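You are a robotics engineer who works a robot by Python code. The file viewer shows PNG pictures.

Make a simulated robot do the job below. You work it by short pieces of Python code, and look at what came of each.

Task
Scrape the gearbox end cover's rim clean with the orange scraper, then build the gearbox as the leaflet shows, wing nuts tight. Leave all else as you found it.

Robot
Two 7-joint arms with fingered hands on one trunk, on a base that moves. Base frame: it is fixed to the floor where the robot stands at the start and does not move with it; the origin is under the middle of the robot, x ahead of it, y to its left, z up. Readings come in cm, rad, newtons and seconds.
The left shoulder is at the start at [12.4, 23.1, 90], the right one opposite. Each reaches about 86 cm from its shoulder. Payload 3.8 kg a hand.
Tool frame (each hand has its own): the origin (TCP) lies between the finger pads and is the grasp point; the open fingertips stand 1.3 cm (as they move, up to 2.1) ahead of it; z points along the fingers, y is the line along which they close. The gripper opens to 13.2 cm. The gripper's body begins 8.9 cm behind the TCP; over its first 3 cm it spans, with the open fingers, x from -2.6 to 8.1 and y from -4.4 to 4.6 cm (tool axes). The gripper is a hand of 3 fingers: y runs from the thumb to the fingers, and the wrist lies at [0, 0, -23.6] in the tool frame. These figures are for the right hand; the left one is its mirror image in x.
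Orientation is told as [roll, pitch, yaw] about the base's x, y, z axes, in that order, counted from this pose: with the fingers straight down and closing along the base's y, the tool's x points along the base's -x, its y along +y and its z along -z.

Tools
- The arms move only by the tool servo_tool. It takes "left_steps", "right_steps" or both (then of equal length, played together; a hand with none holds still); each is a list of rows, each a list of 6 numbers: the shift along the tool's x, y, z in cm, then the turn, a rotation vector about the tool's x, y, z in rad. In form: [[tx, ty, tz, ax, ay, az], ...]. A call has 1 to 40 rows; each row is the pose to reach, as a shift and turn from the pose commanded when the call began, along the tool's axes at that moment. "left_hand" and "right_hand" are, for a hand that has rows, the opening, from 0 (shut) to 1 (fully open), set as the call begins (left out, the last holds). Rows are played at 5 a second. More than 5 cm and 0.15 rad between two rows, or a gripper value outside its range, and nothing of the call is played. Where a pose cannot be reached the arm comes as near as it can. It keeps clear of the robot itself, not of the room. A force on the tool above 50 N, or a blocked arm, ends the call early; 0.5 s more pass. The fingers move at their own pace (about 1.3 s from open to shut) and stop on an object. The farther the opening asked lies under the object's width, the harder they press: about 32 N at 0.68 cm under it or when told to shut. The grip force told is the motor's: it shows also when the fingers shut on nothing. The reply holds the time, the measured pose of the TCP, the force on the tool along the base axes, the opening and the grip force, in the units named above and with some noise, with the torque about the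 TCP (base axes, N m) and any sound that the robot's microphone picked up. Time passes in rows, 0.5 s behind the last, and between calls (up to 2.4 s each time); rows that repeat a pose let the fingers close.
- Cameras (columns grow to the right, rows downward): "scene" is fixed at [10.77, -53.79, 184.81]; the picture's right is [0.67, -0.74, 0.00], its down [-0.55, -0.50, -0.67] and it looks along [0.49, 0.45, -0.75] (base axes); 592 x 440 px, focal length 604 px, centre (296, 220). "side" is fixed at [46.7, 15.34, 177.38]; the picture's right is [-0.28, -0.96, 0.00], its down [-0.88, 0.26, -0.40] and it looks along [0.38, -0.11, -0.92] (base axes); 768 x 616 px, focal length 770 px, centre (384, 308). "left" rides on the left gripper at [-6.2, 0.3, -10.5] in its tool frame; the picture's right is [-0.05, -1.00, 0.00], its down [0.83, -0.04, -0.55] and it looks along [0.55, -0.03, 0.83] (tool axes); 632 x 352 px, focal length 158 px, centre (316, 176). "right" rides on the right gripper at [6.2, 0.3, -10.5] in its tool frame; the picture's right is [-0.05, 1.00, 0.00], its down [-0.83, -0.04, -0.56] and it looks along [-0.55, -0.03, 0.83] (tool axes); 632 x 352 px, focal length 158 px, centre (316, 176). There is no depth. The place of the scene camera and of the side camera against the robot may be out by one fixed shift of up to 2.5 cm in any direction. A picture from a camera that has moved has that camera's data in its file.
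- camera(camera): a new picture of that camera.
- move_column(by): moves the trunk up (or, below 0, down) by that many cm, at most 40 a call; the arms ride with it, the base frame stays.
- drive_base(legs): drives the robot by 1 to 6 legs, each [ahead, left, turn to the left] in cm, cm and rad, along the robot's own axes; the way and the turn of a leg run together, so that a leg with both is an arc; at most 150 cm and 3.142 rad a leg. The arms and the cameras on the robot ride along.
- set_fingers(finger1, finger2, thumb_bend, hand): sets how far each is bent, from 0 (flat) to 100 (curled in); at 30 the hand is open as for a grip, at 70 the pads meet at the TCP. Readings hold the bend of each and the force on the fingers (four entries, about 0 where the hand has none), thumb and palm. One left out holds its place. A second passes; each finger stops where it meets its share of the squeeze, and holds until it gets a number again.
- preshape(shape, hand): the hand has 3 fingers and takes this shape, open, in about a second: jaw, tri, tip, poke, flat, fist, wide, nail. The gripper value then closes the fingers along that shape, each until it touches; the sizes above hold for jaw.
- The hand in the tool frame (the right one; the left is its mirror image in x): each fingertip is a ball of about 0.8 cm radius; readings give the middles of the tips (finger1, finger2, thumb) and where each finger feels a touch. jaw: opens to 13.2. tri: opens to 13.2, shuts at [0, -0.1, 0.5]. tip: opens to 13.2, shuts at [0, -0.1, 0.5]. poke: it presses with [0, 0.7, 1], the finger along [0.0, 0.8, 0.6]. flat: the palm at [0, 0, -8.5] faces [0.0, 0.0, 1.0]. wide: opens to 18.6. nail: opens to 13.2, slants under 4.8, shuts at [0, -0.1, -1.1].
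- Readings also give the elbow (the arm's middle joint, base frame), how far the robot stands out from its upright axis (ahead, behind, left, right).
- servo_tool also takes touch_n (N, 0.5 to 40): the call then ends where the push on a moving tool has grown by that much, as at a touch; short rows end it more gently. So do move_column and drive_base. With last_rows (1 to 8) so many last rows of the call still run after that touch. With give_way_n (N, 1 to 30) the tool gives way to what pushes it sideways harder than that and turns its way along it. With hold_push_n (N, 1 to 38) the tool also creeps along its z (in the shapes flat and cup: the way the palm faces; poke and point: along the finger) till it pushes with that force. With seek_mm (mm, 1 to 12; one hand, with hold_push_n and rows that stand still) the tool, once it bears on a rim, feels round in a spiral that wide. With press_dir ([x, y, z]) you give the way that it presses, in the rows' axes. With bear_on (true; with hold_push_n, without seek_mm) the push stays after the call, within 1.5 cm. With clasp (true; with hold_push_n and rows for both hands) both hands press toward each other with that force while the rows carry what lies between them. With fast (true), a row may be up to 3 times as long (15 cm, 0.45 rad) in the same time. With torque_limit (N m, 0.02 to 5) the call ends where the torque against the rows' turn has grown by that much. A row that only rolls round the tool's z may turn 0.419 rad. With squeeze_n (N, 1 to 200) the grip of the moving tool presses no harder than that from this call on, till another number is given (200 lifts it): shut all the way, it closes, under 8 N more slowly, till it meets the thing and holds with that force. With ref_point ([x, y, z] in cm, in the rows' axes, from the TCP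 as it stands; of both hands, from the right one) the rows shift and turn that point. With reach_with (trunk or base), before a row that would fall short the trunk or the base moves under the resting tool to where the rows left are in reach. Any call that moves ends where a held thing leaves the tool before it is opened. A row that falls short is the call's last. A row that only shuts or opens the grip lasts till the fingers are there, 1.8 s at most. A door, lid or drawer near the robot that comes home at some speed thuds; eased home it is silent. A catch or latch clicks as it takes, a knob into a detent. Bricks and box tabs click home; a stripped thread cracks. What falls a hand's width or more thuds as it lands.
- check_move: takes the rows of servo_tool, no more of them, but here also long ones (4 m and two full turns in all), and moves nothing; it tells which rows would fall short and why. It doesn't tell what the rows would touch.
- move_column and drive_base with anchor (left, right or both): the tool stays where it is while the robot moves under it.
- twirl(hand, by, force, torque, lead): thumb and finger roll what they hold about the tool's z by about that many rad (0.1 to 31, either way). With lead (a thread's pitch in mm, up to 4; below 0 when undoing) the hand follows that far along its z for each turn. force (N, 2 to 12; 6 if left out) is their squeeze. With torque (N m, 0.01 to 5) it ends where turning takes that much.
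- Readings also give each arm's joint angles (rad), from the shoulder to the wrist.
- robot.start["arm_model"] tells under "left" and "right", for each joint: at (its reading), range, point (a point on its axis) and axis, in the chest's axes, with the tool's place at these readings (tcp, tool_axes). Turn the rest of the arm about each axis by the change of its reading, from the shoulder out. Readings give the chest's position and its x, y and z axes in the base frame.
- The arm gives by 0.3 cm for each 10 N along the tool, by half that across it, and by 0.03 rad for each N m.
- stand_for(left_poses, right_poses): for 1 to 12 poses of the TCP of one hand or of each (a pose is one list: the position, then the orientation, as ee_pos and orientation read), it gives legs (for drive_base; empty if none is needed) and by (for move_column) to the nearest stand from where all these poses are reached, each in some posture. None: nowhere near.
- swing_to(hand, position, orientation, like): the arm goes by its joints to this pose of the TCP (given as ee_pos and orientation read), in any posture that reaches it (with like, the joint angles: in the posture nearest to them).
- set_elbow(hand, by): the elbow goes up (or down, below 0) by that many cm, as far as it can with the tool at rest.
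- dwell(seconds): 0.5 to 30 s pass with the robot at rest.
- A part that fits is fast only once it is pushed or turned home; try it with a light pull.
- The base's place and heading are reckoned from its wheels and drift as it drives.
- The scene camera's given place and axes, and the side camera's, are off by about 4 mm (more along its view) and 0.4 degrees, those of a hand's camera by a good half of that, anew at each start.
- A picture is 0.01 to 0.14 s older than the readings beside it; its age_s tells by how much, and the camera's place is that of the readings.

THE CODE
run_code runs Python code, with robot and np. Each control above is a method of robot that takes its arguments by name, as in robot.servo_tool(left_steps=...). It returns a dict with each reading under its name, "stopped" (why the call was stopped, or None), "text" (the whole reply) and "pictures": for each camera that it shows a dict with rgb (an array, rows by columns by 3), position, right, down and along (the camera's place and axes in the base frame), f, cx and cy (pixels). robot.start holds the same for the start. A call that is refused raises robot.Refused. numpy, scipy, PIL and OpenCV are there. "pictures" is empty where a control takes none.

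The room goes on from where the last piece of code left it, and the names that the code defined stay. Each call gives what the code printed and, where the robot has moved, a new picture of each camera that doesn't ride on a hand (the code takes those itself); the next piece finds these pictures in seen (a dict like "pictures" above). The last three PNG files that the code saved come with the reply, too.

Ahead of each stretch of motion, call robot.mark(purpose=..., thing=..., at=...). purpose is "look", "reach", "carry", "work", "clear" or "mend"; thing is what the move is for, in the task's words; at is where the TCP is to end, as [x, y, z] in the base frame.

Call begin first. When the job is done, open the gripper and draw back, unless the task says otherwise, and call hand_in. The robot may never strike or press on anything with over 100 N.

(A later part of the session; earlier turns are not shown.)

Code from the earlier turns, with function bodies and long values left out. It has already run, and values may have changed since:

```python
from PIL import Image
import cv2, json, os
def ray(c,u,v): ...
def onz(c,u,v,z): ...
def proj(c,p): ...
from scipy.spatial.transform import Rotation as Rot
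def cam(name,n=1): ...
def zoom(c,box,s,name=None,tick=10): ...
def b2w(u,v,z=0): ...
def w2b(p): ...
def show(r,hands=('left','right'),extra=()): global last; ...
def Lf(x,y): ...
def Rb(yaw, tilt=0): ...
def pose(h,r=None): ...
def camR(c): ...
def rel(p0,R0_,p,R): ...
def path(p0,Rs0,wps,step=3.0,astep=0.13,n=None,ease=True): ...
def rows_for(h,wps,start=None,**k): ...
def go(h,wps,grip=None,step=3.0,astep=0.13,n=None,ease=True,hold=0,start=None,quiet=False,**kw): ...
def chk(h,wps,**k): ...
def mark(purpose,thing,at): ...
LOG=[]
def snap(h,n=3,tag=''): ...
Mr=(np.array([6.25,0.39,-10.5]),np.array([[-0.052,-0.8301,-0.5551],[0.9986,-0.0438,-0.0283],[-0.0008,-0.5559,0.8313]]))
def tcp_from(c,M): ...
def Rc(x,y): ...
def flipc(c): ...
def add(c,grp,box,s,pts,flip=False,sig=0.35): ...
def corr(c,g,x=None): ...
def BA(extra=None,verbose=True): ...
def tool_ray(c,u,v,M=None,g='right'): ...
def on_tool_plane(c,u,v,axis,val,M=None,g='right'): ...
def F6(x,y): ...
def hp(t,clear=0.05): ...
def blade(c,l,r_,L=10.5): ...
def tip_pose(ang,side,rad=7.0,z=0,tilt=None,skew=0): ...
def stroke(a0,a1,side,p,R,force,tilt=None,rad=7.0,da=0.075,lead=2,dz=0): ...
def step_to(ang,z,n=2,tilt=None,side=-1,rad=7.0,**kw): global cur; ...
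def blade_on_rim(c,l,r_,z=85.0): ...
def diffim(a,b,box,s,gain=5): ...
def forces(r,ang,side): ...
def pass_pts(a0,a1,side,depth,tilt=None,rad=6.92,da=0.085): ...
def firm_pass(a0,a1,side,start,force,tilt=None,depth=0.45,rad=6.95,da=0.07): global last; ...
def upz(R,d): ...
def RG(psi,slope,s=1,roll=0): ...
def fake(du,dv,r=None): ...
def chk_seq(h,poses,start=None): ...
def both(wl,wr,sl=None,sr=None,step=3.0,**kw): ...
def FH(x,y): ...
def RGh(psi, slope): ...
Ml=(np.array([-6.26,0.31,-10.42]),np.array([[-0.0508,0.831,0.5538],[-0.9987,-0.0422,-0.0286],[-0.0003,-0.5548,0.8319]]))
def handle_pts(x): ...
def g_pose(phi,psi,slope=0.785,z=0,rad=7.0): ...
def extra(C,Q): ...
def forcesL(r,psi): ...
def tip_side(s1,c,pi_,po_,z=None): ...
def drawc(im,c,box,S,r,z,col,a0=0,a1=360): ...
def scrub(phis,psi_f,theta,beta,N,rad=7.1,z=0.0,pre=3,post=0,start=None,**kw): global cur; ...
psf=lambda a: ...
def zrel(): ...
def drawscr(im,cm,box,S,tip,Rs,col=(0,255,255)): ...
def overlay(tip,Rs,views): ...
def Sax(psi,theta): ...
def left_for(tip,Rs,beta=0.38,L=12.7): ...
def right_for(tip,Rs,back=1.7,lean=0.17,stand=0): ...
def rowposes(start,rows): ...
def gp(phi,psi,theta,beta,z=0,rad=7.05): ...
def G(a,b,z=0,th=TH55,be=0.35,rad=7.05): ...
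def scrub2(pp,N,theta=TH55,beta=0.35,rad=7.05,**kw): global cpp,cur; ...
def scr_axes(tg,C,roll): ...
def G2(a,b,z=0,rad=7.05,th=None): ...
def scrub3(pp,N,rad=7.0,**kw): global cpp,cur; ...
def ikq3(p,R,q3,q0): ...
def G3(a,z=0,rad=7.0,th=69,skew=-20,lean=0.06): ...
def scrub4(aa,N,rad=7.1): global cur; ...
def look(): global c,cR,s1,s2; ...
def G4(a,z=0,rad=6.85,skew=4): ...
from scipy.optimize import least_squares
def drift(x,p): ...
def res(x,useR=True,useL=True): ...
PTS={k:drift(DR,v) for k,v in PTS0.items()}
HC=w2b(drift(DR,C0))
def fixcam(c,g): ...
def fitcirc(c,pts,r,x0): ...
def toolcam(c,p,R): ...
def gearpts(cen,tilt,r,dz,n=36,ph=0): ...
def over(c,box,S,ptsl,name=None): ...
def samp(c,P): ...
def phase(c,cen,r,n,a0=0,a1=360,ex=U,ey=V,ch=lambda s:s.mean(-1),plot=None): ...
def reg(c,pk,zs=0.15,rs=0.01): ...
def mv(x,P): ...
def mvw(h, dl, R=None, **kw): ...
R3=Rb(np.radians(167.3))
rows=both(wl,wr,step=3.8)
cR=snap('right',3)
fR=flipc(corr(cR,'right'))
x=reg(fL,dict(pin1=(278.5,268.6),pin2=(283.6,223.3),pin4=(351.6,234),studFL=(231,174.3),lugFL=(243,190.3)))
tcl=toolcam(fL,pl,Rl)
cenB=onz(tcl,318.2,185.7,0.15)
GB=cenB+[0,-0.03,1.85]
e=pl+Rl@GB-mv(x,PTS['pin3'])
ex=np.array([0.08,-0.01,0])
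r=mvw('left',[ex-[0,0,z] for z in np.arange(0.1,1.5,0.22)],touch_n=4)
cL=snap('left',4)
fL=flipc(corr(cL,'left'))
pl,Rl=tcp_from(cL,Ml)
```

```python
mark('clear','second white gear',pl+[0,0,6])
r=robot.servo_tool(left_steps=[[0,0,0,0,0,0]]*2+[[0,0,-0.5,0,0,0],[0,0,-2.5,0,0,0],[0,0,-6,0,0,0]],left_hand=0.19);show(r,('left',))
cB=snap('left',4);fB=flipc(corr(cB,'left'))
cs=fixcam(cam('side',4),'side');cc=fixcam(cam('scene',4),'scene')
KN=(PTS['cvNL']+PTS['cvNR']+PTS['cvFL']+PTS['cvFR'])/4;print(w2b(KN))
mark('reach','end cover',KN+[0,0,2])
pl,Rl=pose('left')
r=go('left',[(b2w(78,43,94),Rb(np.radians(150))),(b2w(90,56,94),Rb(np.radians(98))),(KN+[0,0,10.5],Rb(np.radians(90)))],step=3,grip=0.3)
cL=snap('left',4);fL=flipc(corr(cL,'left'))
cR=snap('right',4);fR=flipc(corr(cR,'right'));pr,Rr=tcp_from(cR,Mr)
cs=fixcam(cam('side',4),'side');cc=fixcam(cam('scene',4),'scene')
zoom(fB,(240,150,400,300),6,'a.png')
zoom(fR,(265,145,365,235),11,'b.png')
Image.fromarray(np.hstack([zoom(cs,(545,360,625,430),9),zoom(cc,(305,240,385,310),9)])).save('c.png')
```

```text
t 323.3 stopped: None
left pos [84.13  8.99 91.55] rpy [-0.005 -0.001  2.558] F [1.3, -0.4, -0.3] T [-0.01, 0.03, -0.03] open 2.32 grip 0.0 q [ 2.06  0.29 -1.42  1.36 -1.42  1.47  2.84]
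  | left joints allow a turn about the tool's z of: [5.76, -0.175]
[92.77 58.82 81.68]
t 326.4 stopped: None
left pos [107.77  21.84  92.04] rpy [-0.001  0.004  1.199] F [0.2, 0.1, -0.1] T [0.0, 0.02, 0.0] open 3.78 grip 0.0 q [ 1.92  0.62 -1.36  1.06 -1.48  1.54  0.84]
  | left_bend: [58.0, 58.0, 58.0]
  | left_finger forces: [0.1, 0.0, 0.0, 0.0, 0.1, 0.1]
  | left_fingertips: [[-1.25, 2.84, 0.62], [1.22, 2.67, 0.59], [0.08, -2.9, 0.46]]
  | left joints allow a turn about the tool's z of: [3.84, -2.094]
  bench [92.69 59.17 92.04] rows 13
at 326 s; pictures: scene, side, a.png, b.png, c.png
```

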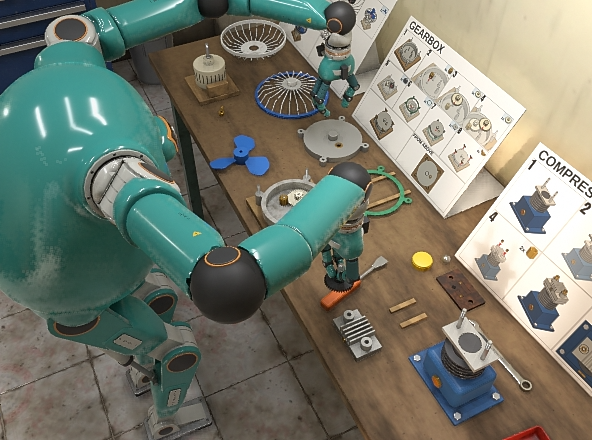

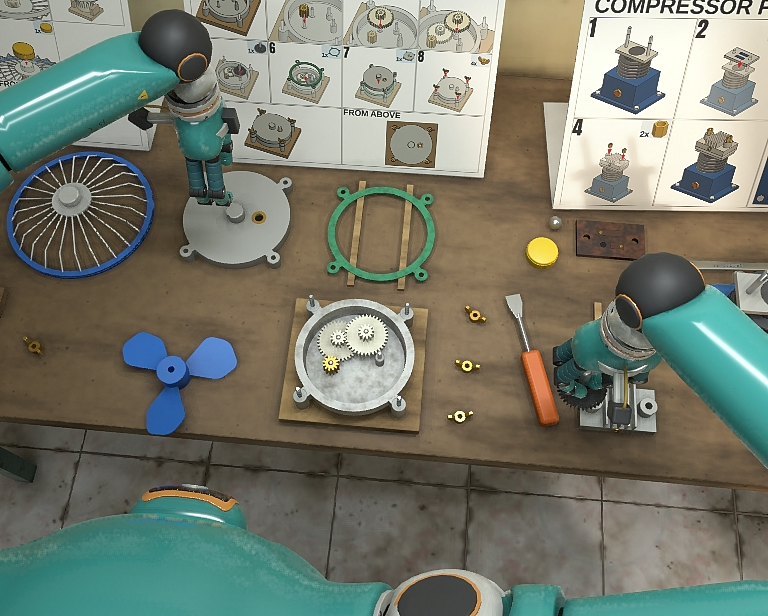

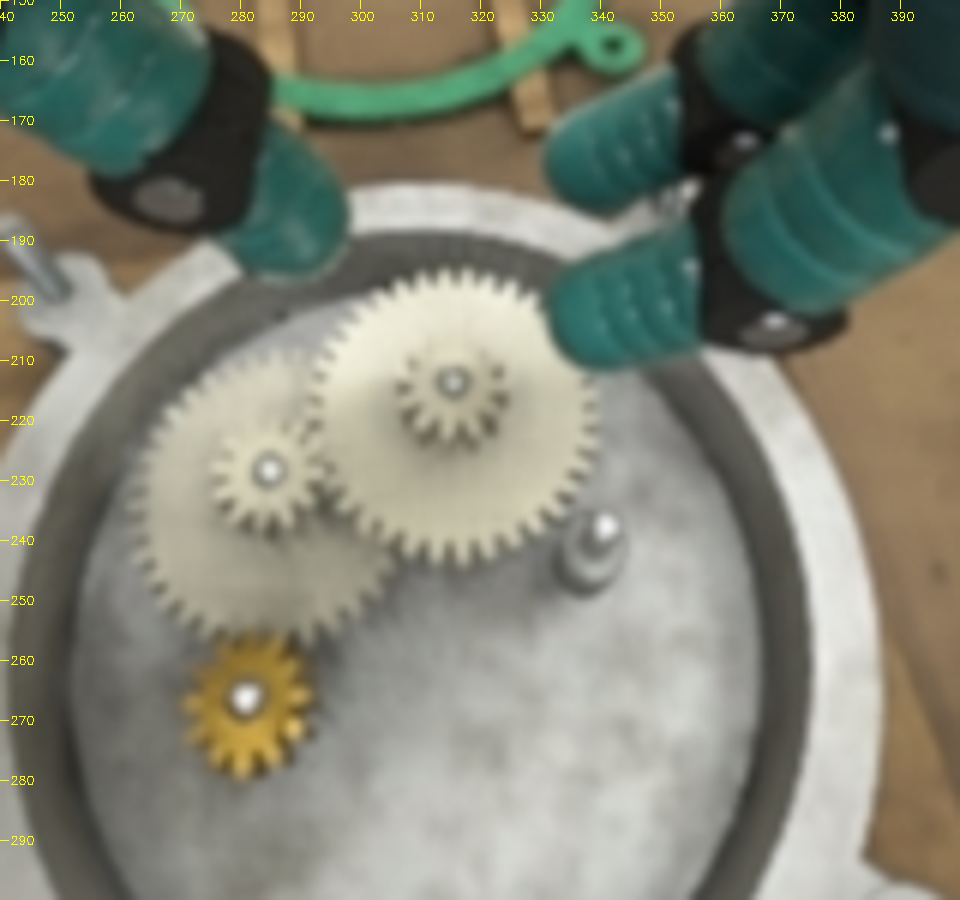

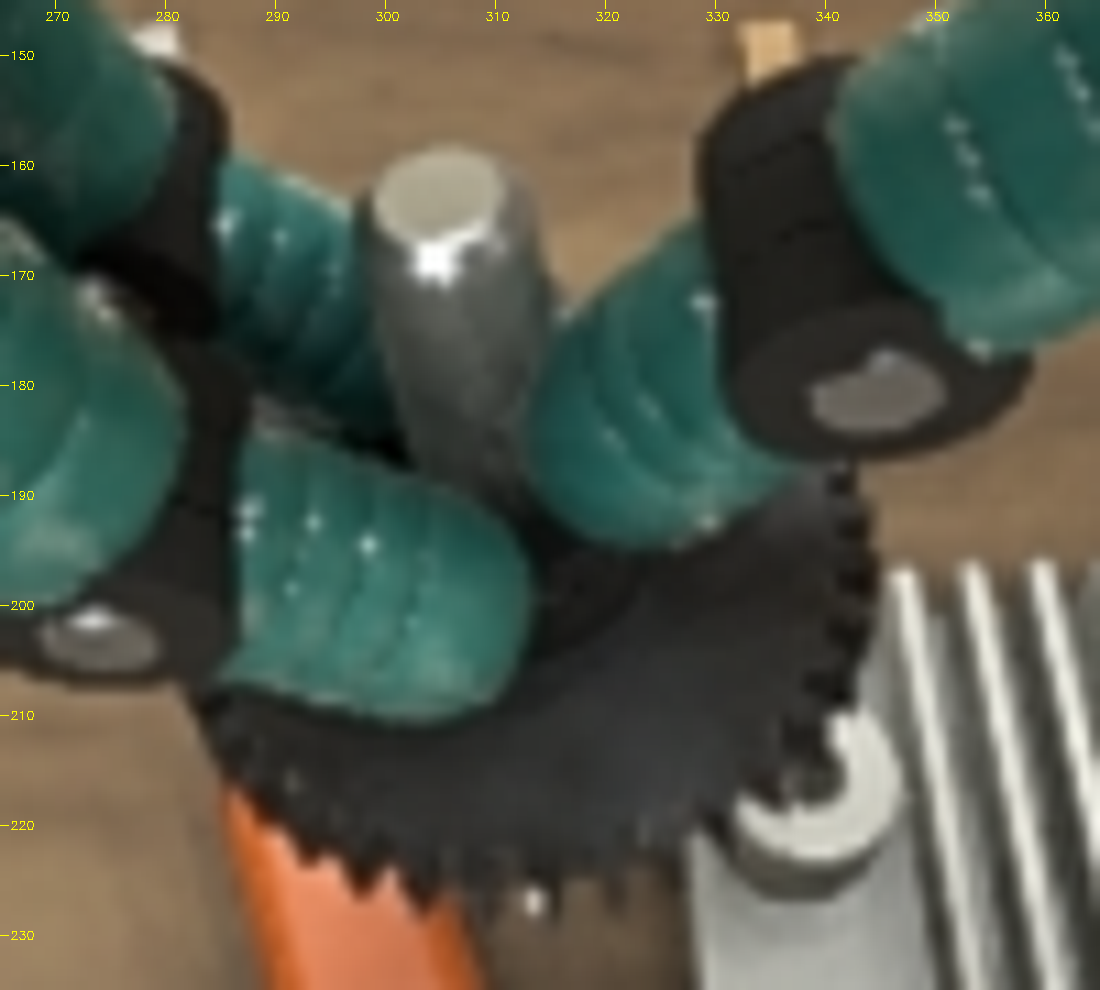

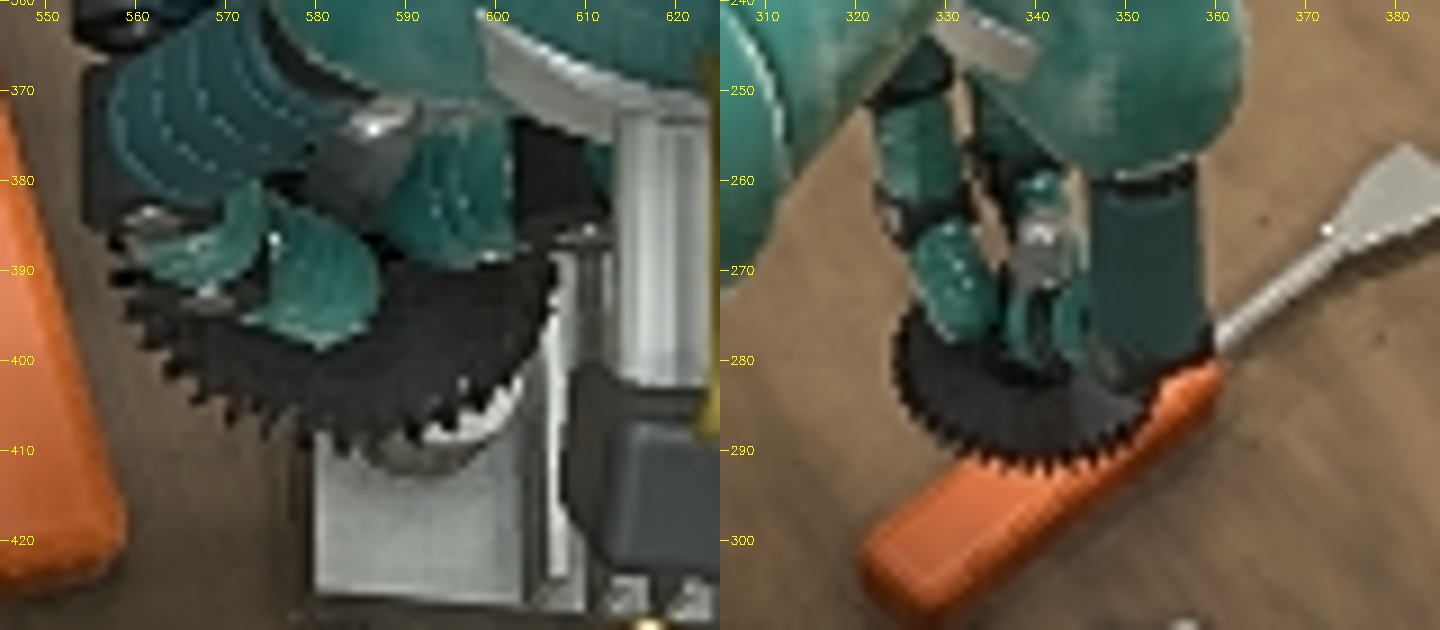

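```python
tcr=toolcam(fR,pr,Rr)
def outline_d(c,cen,tilt,q,r=2.85,th=0.7):
    P=np.vstack([proj(c,gearpts(cen,tilt,r,0,90)),proj(c,gearpts(cen,tilt,r,th,90))]).astype(np.float32)
    H=cv2.convexHull(P*100)
    return cv2.pointPolygonTest(H,(float(q[0]*100),float(q[1]*100)),True)/100
def fitdark(tcr,top,edge,x0=(0,0.6,1.7,0,0),extra=None):
    def f(x):
        ax=Rot.from_rotvec([x[3],x[4],0]).apply([0,0,1]);cen=np.array(x[:3])
        r=list(2*(proj(tcr,cen-3.93*ax)-top))+[outline_d(tcr,cen,x[3:],q) for q in edge]+[(x[2]-1.7)/0.25]
        return np.array(r)
    s=least_squares(f,x0,diff_step=None,x_scale=[0.1,0.1,0.1,0.02,0.02],jac=lambda x:np.array([(f(x+h)-f(x-h))/(2*h.sum()) for h in np.diag([0.02,0.02,0.02,0.005,0.005])]).T)
    print(np.round(s.x,3),np.round(s.fun,1));return s.x
xd=fitdark(tcr,(305,163.2),[(344.9,197),(343.6,207.5),(320.8,227.5),(309.3,228.8),(303.5,228),(297.8,226.3),(292.7,223.6),(285.3,216),(344.3,191.5)])
over(tcr,(265,145,365,235),11,[(gearpts(xd[:3],xd[3:],2.85,0,72),(255,0,0)),(gearpts(xd[:3],xd[3:],2.85,0.7,72),(255,255,0)),(gearpts(xd[:3],xd[3:],0.38,-3.93,12),(0,255,0)),(gearpts(xd[:3],xd[3:],1.1,0,24),(0,255,255))],'a.png');
W=lambda P:pr+(Rr@P.T).T
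L=[(W(gearpts(xd[:3],xd[3:],2.85,0,36)),(255,0,0)),(W(gearpts(xd[:3],xd[3:],2.85,0.7,36)),(255,255,0)),(W(gearpts(xd[:3],xd[3:],0.38,-3.93,12)),(0,255,0))]
Image.fromarray(np.hstack([over(cs,(545,360,625,430),9,L),over(cc,(305,240,385,310),9,L)])).save('c.png')
pc=onz(fB,315.6,213.8,85.45)
for r_ in(0.8,0.87,0.94): print('small B',phase(fB,pc,r_,12))
```

```text
[0.06 0.63 1.82 0.08 0.02] [-0.   0.   0.2 -0.6 -0.1 -0.   0.1 -0.   0.   0.4  0.8  0.5]
small B (np.float64(13.750703499972026), np.float64(0.5502270989596257))
small B (np.float64(13.540146096884136), np.float64(0.5579278900942266))
small B (np.float64(13.278278128974831), np.float64(0.4809393135090211))
at 326 s; pictures: a.png, c.png
```

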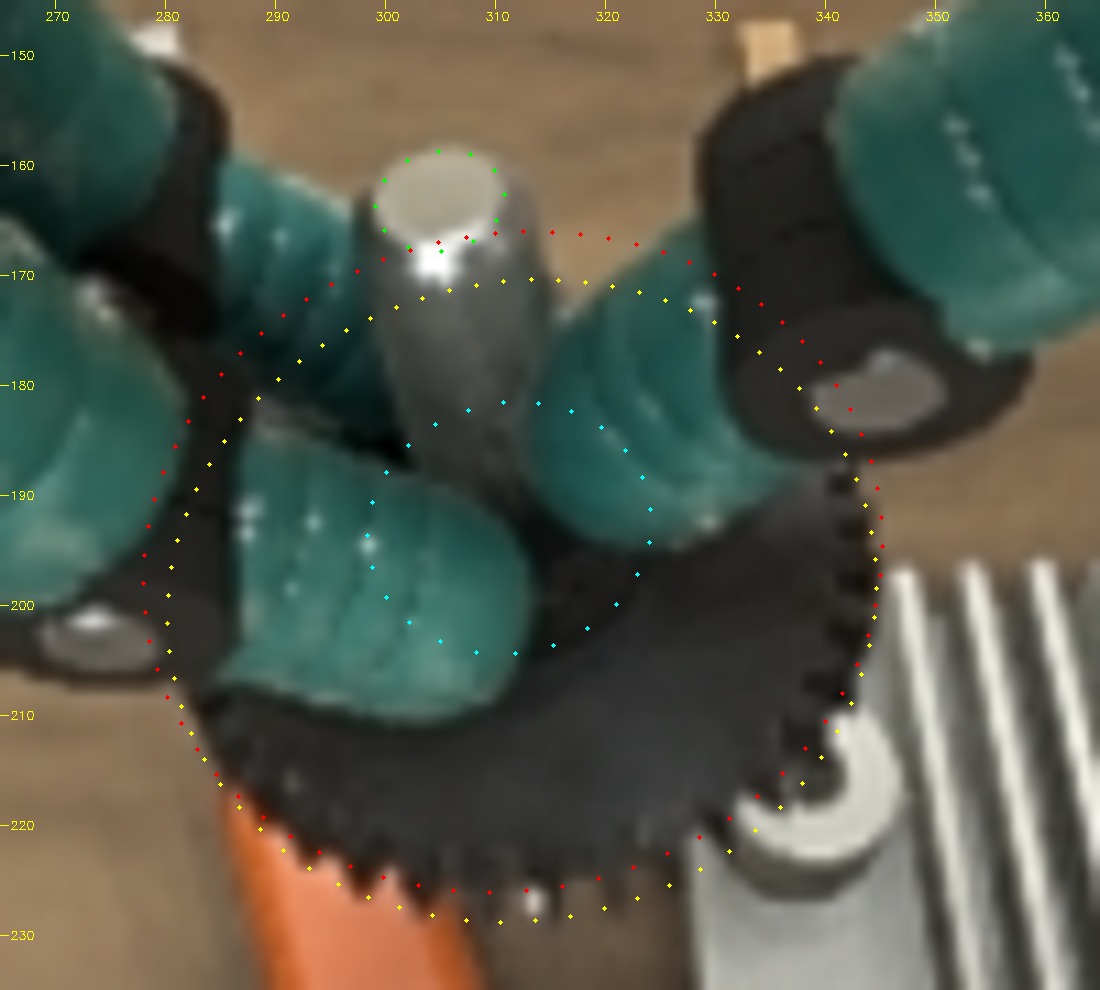

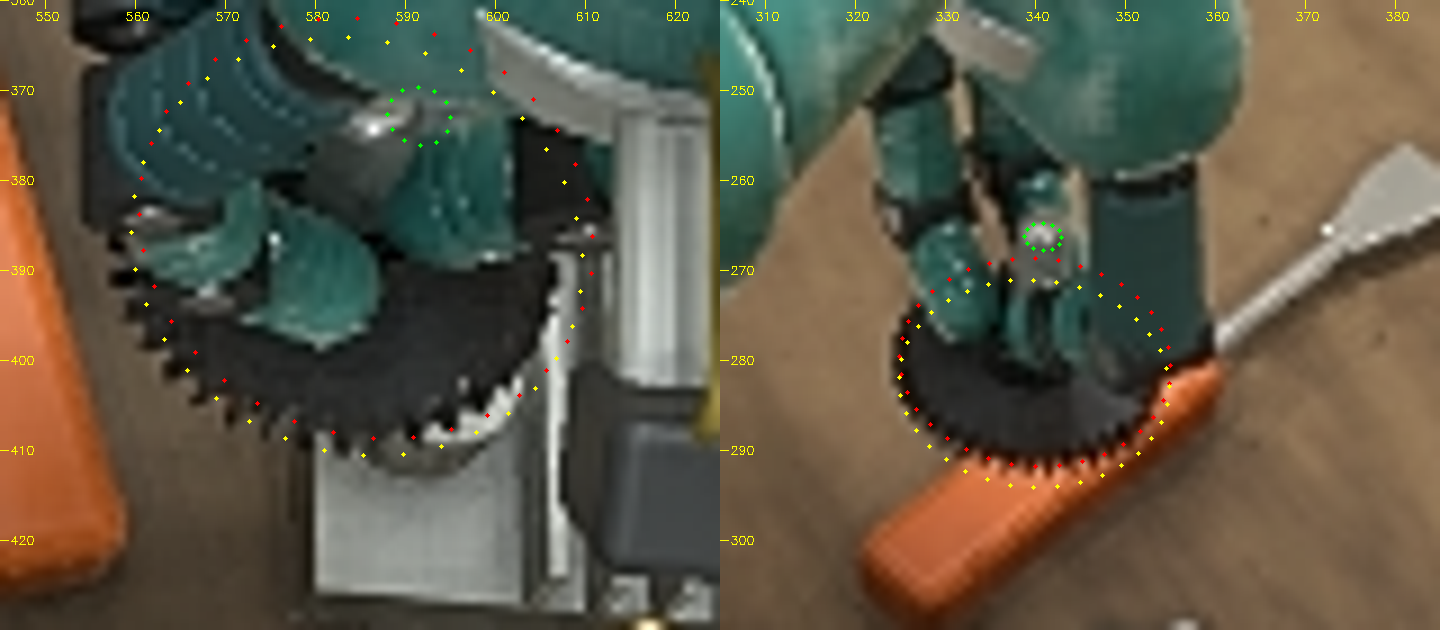

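```python
Rs=[c for c in LOG if c['hand']=='right'][-4:]
ims=[]
for c in Rs:
    f=flipc(corr(c,'right'));d=dict(f);d['rgb']=np.clip(255*(f['rgb']/255.)**0.55,0,255).astype(np.uint8);ims.append(zoom(d,(275,150,350,235),7))
Image.fromarray(np.vstack([np.hstack(ims[:2]),np.hstack(ims[2:])])).save('a.png')
```

```text
at 326 s; pictures: a.png
```

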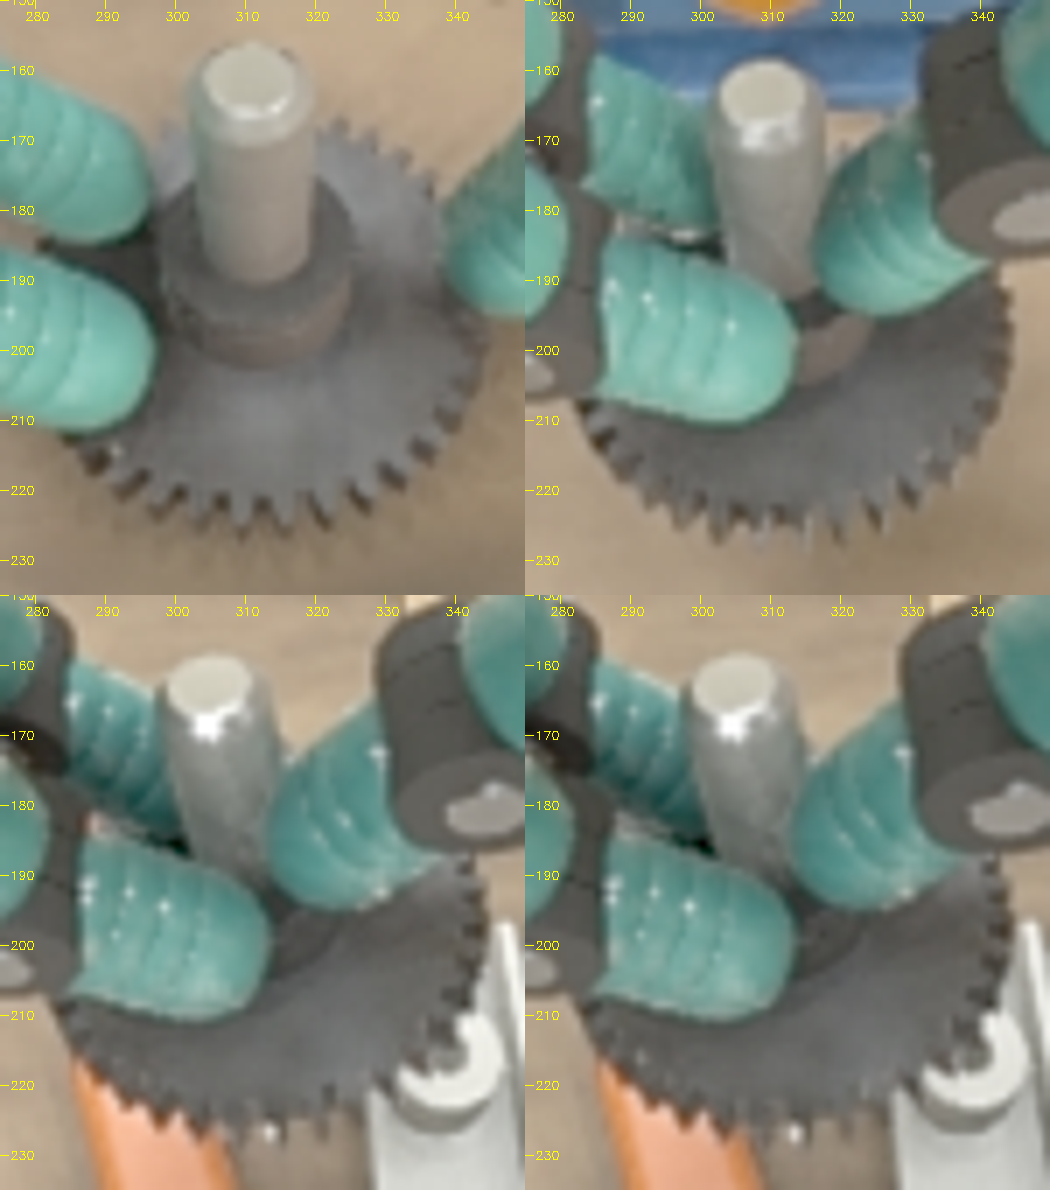

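```python
def fitdark(tcr,top,edge,x0=(0,0.6,1.7,0,0),z0=1.7,zs=0.25):
    def f(x):
        ax=Rot.from_rotvec([x[3],x[4],0]).apply([0,0,1]);cen=np.array(x[:3])
        r=list(2*(proj(tcr,cen-3.93*ax)-top))+[outline_d(tcr,cen,x[3:],q) for q in edge]+[(x[2]-z0)/zs]
        return np.array(r)
    s=least_squares(f,x0,x_scale=[0.1,0.1,0.1,0.02,0.02],jac=lambda x:np.array([(f(x+h)-f(x-h))/(2*h.sum()) for h in np.diag([0.02,0.02,0.02,0.005,0.005])]).T)
    print(np.round(s.x,3),np.degrees(s.x[3:]),np.round(s.fun,1));return s.x
x0=fitdark(tcr,(310.7,161.3),[(323.7,166.7),(328.3,168.7),(333,171.5),(344.6,198),(309.5,227),(315.5,227),(297,224),(292.3,221.3),(299,166.5)],z0=1.5,zs=1)
xd=fitdark(tcr,(305,163.2),[(344.9,197),(343.6,207.5),(320.8,227.5),(309.3,228.8),(303.5,228),(297.8,226.3),(292.7,223.6),(285.3,216),(344.3,191.5),(315.8,171.5),(315.8,171.5)],z0=2,zs=1)
over(tcr,(265,145,365,235),11,[(gearpts(xd[:3],xd[3:],2.85,0,72),(255,0,0)),(gearpts(xd[:3],xd[3:],2.85,0.7,72),(255,255,0)),(gearpts(xd[:3],xd[3:],0.38,-3.93,12),(0,255,0)),(gearpts(xd[:3],xd[3:],1.1,0,24),(0,255,255))],'a.png');
L=[(W(gearpts(xd[:3],xd[3:],2.85,0,36)),(255,0,0)),(W(gearpts(xd[:3],xd[3:],2.85,0.7,36)),(255,255,0)),(W(gearpts(xd[:3],xd[3:],0.38,-3.93,12)),(0,255,0))]
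Image.fromarray(np.hstack([over(cs,(545,360,625,430),9,L),over(cc,(305,240,385,310),9,L)])).save('c.png')
```

```text
[-0.07  0.62  1.76 -0.01  0.01] [-0.76  0.41] [ 0.   0.   0.1  0.1  0.   0.  -0.  -0.3  0.1  0.3 -0.2  0.3]
[-0.07  0.56  2.52  0.11  0.14] [6.05 8.03] [ 0.  -0.1 -0.2 -0.2  0.3  0.3  0.2  0.1 -0.1 -0.5 -0.1  0.1  0.1  0.5]
at 326 s; pictures: a.png, c.png
```

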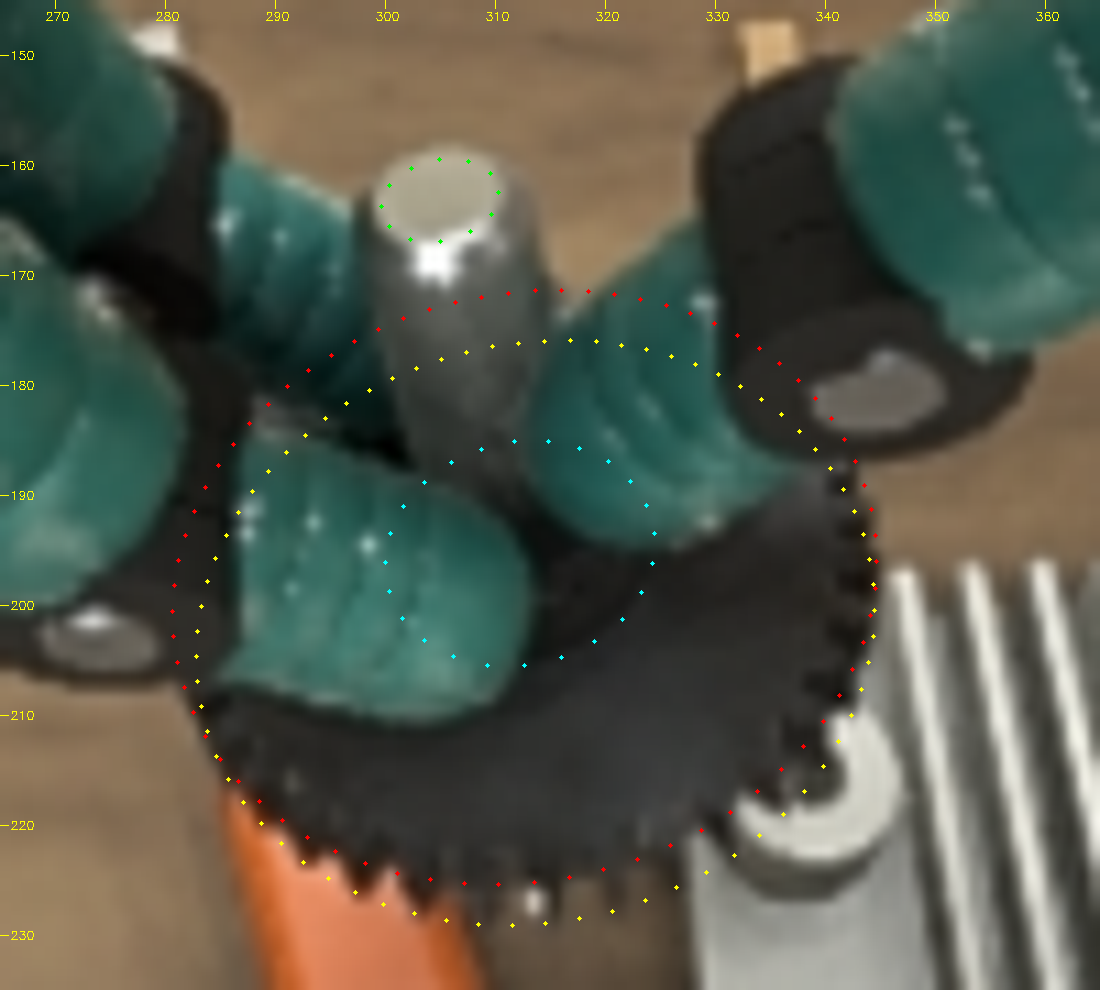

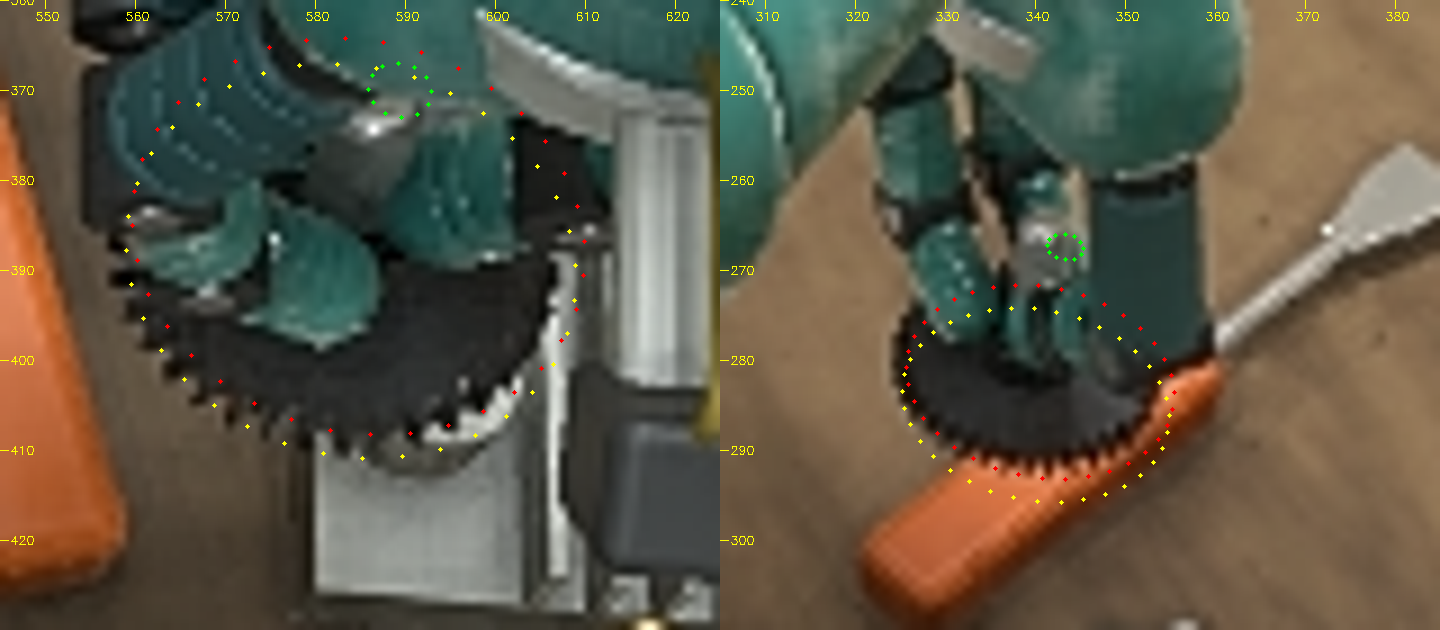

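```python
xd=np.array([0.0,0.57,2.3,0.105,0.11]);Rg=Rot.from_rotvec([xd[3],xd[4],0]).as_matrix()
ph=[]
for q in[(292.7,223.6),(297.8,226.3),(303.5,228),(309.3,228.8),(320.8,227.5)]:
    o,d=ray(tcr,*q);o=Rg.T@(o-xd[:3]);d=Rg.T@d;P=o+d*(0.7-o[2])/d[2];ph.append(np.degrees(np.arctan2(P[1],P[0])))
print(np.round(ph,1));ph=np.degrees(np.angle(np.exp(1j*36*np.radians(ph)).mean()))/36
yaw=(4.8+ph+5)%10-5;print(ph,yaw)
R4=Rb(np.radians(yaw))@Rg.T;GD=xd[:3]+Rg@[0,0,0.7];t=PTS['pin4']-R4@GD
mark('carry','dark gear',t-[0,0,1.4])
r=go('right',[(b2w(71,30,94),R4),(t+[0,0,3.5],R4),(t+[0,0,1.0],R4)],step=3,hold=1)
cR=snap('right',4);fR=flipc(corr(cR,'right'));pr,Rr=tcp_from(cR,Mr);tcr=toolcam(fR,pr,Rr)
cs=fixcam(cam('side',4),'side');cc=fixcam(cam('scene',4),'scene');cL=snap('left',4);fL=flipc(corr(cL,'left'))
print('err',w2b(pr+Rr@GD-PTS['pin4']))
over(fR,(220,110,400,280),6,[(np.array([PTS[k] for k in('pin1','pin2','pin3','pin4','studFL','studNL','studNR','studFR','lugFL','lugFR','lugNR')]),(255,0,0)),(W(gearpts(xd[:3],xd[3:],2.85,0.7,36)),(255,255,0))],'a.png');
q=proj(fL,PTS['pin4']).astype(int);print(q)
a=over(fL,(q[0]-30,q[1]-30,q[0]+30,q[1]+30),10,[(PTS['pin4'],(255,0,0))]);b=over(cs,(345,320,405,380),10,[(PTS['pin4'],(255,0,0))])
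Image.fromarray(np.hstack([a,b])).save('b.png')
```

```text
[ 39.2  28.8  18.5   8.6 -10.4]
-1.051365028995579 3.748634971004421
t 329.2 stopped: None
right pos [79.93  7.66 89.47] rpy [ 0.111 -0.11  -0.313] F [0.1, 0.7, -1.1] T [0.01, 0.03, -0.01] open 0.66 grip 24.0 q [ 1.37  1.21 -0.89  2.29  1.46 -1.55 -0.26]
  | right_bend: [68.0, 66.0, 71.0]
  | right_finger forces: [13.8, 18.0, 0.0, 0.0, 21.5, 0.0]
  | right_fingertips: [[1.19, 1.12, 0.56], [-1.21, 1.46, 0.64], [-0.01, -0.49, 0.12]]
  | right joints allow a turn about the tool's z of: [3.316, -2.618]
  bench [71.82 35.92 89.47] rows 12
err [-0.17 -0.14  0.62]
[431 104]
at 329 s; pictures: scene, side, a.png, b.png
```

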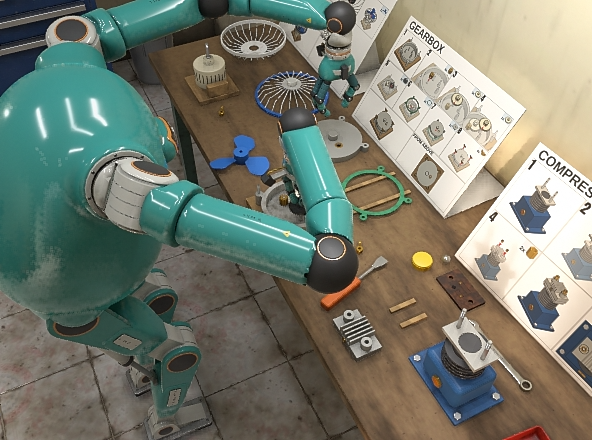

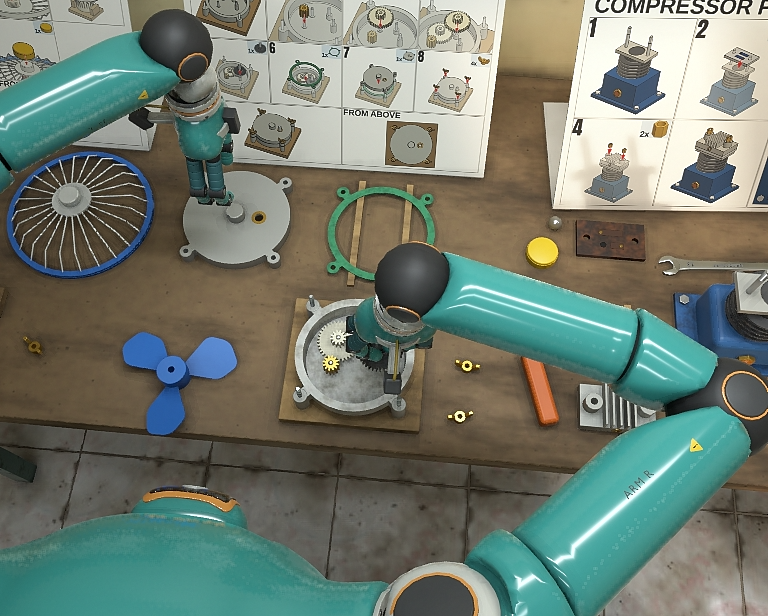

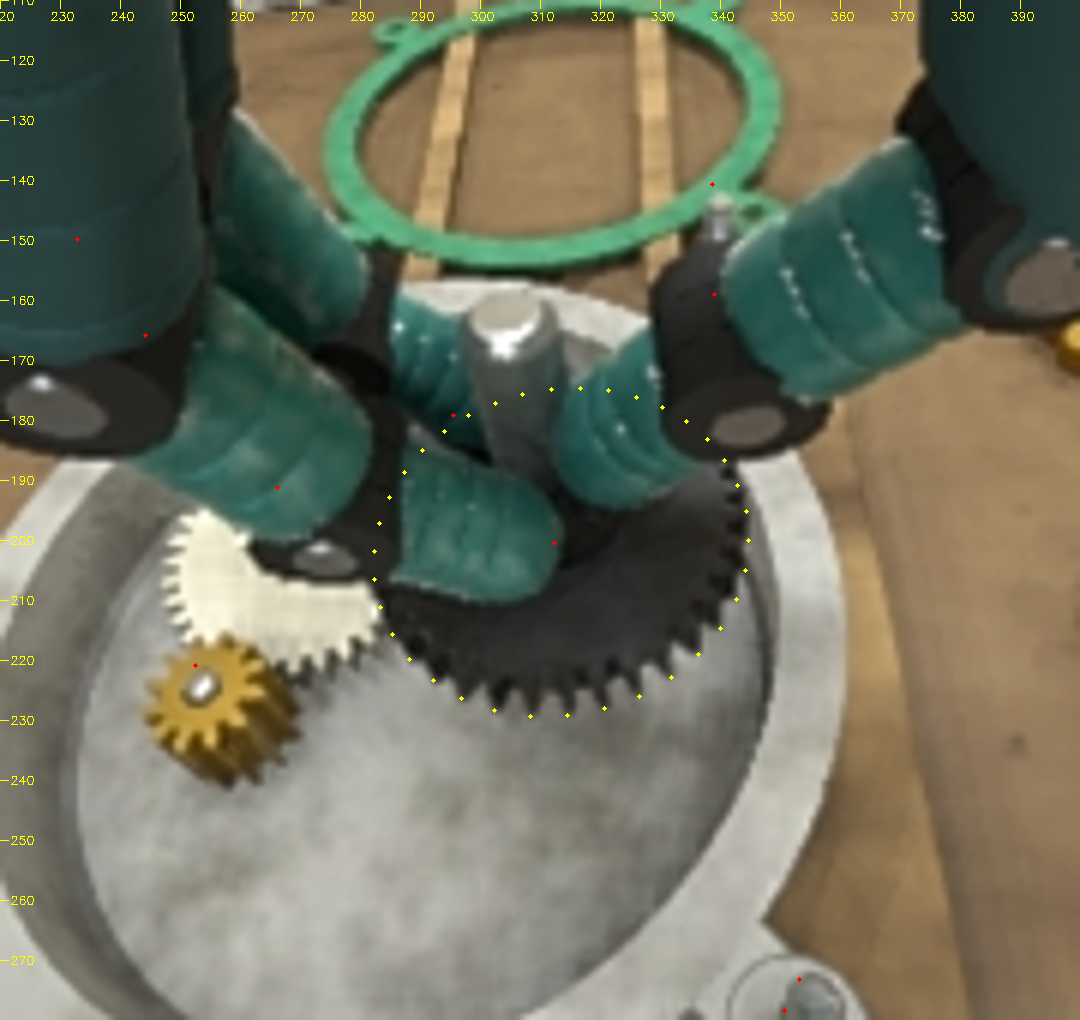

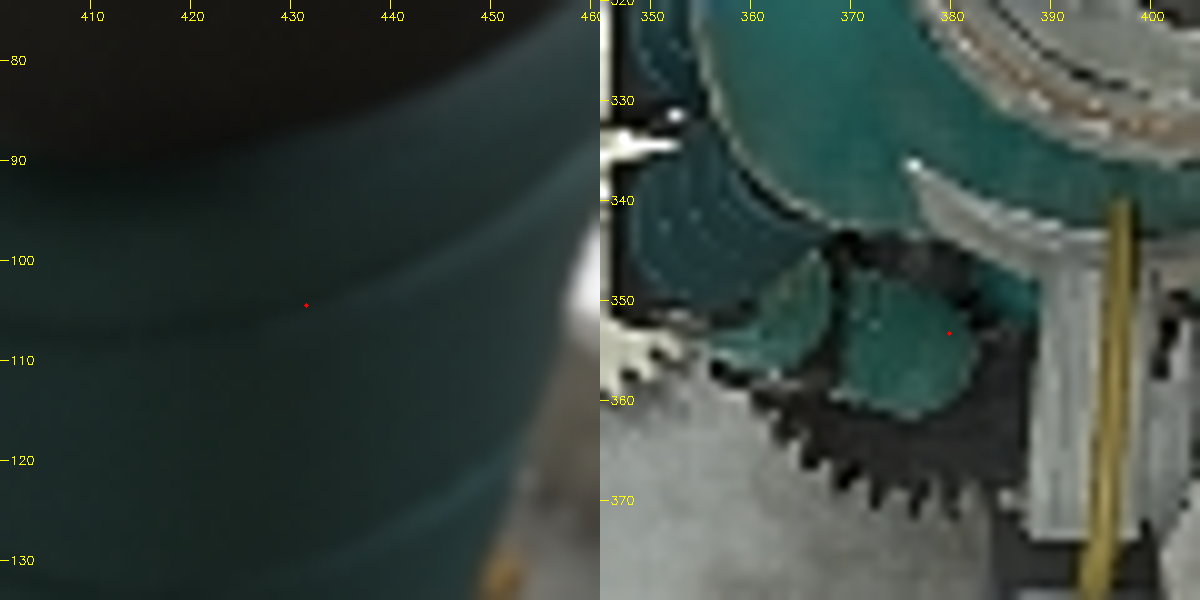

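```python
x=reg(fR,dict(pin1=(253.6,224.3),studFR=(340,144),studNR=(355.7,277.3)))
print('err',w2b(pr+Rr@GD-mv(x,PTS['pin4'])))
def ring(r,z,n=90,C=None):
    a=np.arange(n)*2*np.pi/n;C=HC if C is None else C
    return np.array([b2w(C[0]+r*np.cos(t),C[1]+r*np.sin(t),z) for t in a])
over(fR,(200,130,400,320),6,[(mv(x,np.array([PTS[k] for k in('pin1','pin4','studFL','studNL','studNR','studFR','lugFL','lugFR','lugNR','lugNL')])),(255,0,0)),(mv(x,ring(7.58,84.98)),(0,0,255)),(mv(x,ring(6.53,84.98)),(0,0,255))],'a.png');
```

```text
shift [-0.22 -0.1  -0.22  0.  ] res [ 0.4 -0.2 -0.4 -0.6 -0.1  0.3]
err [ 0.03 -0.04  0.84]
at 329 s; pictures: a.png
```

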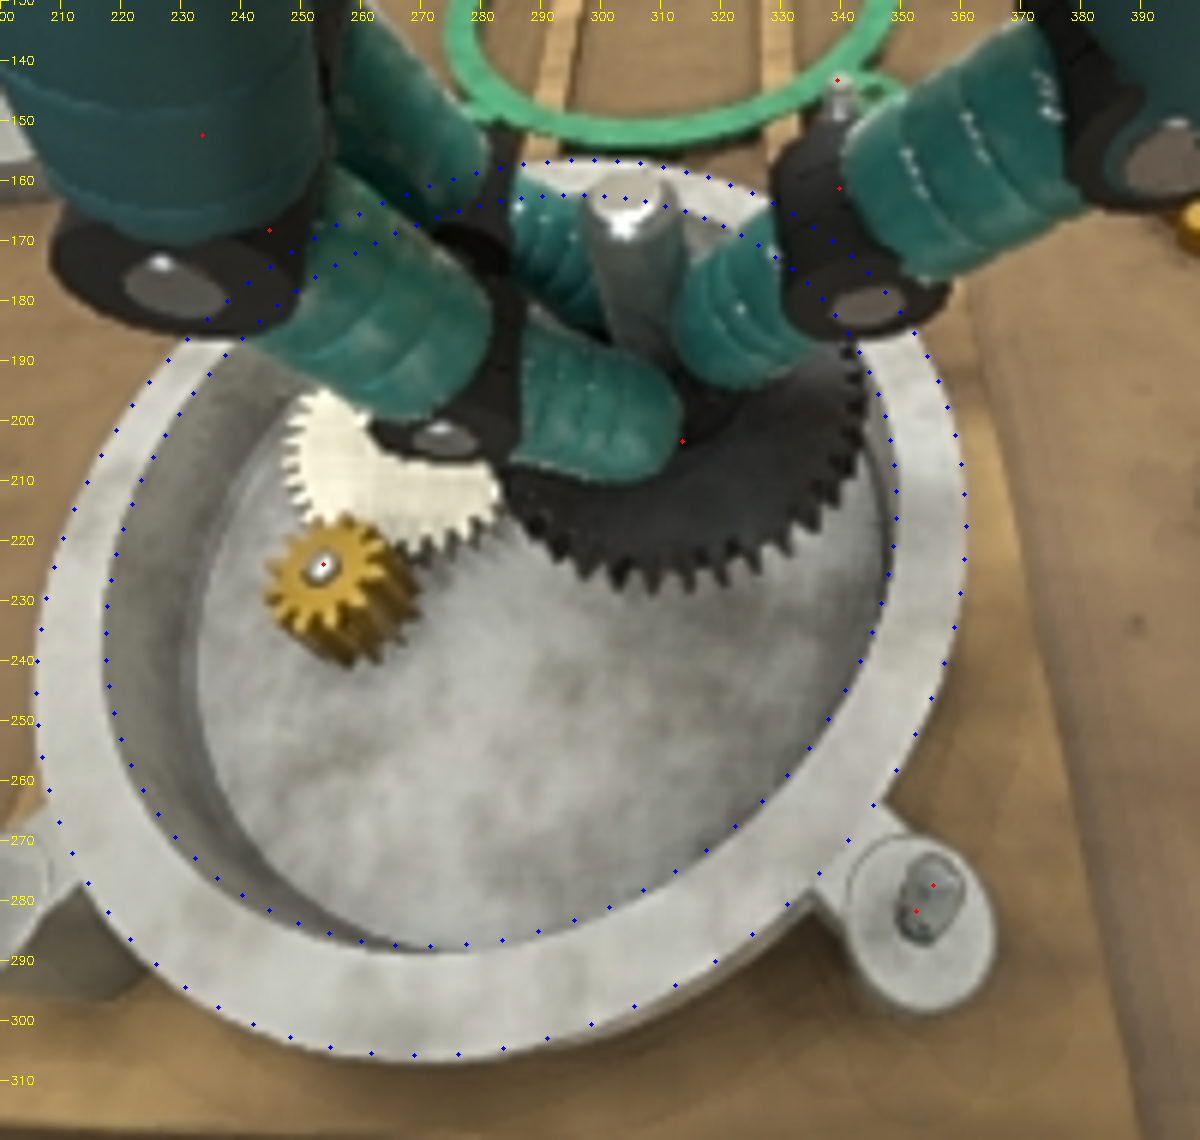

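```python
ex=b2w(-0.06,0.04)
mark('work','dark gear',pr+ex-[0,0,2.3])
r=mvw('right',[ex-[0,0,z] for z in np.arange(0.3,2.8,0.3)],touch_n=3)
cR=snap('right',4);fR=flipc(corr(cR,'right'));pr,Rr=tcp_from(cR,Mr);tcr=toolcam(fR,pr,Rr)
zoom(fR,(200,130,400,320),6,'a.png');
```

```text
t 331.8 stopped: stopped in row 9 (right hand): the force on the tool changed by as much as was asked; the commanded pose now lies on the row's line, as far along as the tool got
right pos [79.9   7.63 87.37] rpy [ 0.109 -0.109 -0.315] F [-0.4, 0.0, 0.8] T [0.0, 0.0, 0.03] open 0.62 grip 24.2 q [ 1.33  1.2  -0.92  2.29  1.39 -1.52 -0.27]
  | right_finger forces: [14.4, 18.2, 0.1, 0.1, 22.0, 0.0]
  | right_fingertips: [[1.19, 1.12, 0.56], [-1.23, 1.42, 0.64], [-0.01, -0.49, 0.12]]
  | right joints allow a turn about the tool's z of: [3.316, -2.618]
  | stopped in row 9 (right hand): the force on the tool changed by as much as was asked; the commanded pose now lies on the row's line, as far along as the tool got
  bench [71.8  35.88 87.37]
at 332 s; pictures: scene, side, a.png
```

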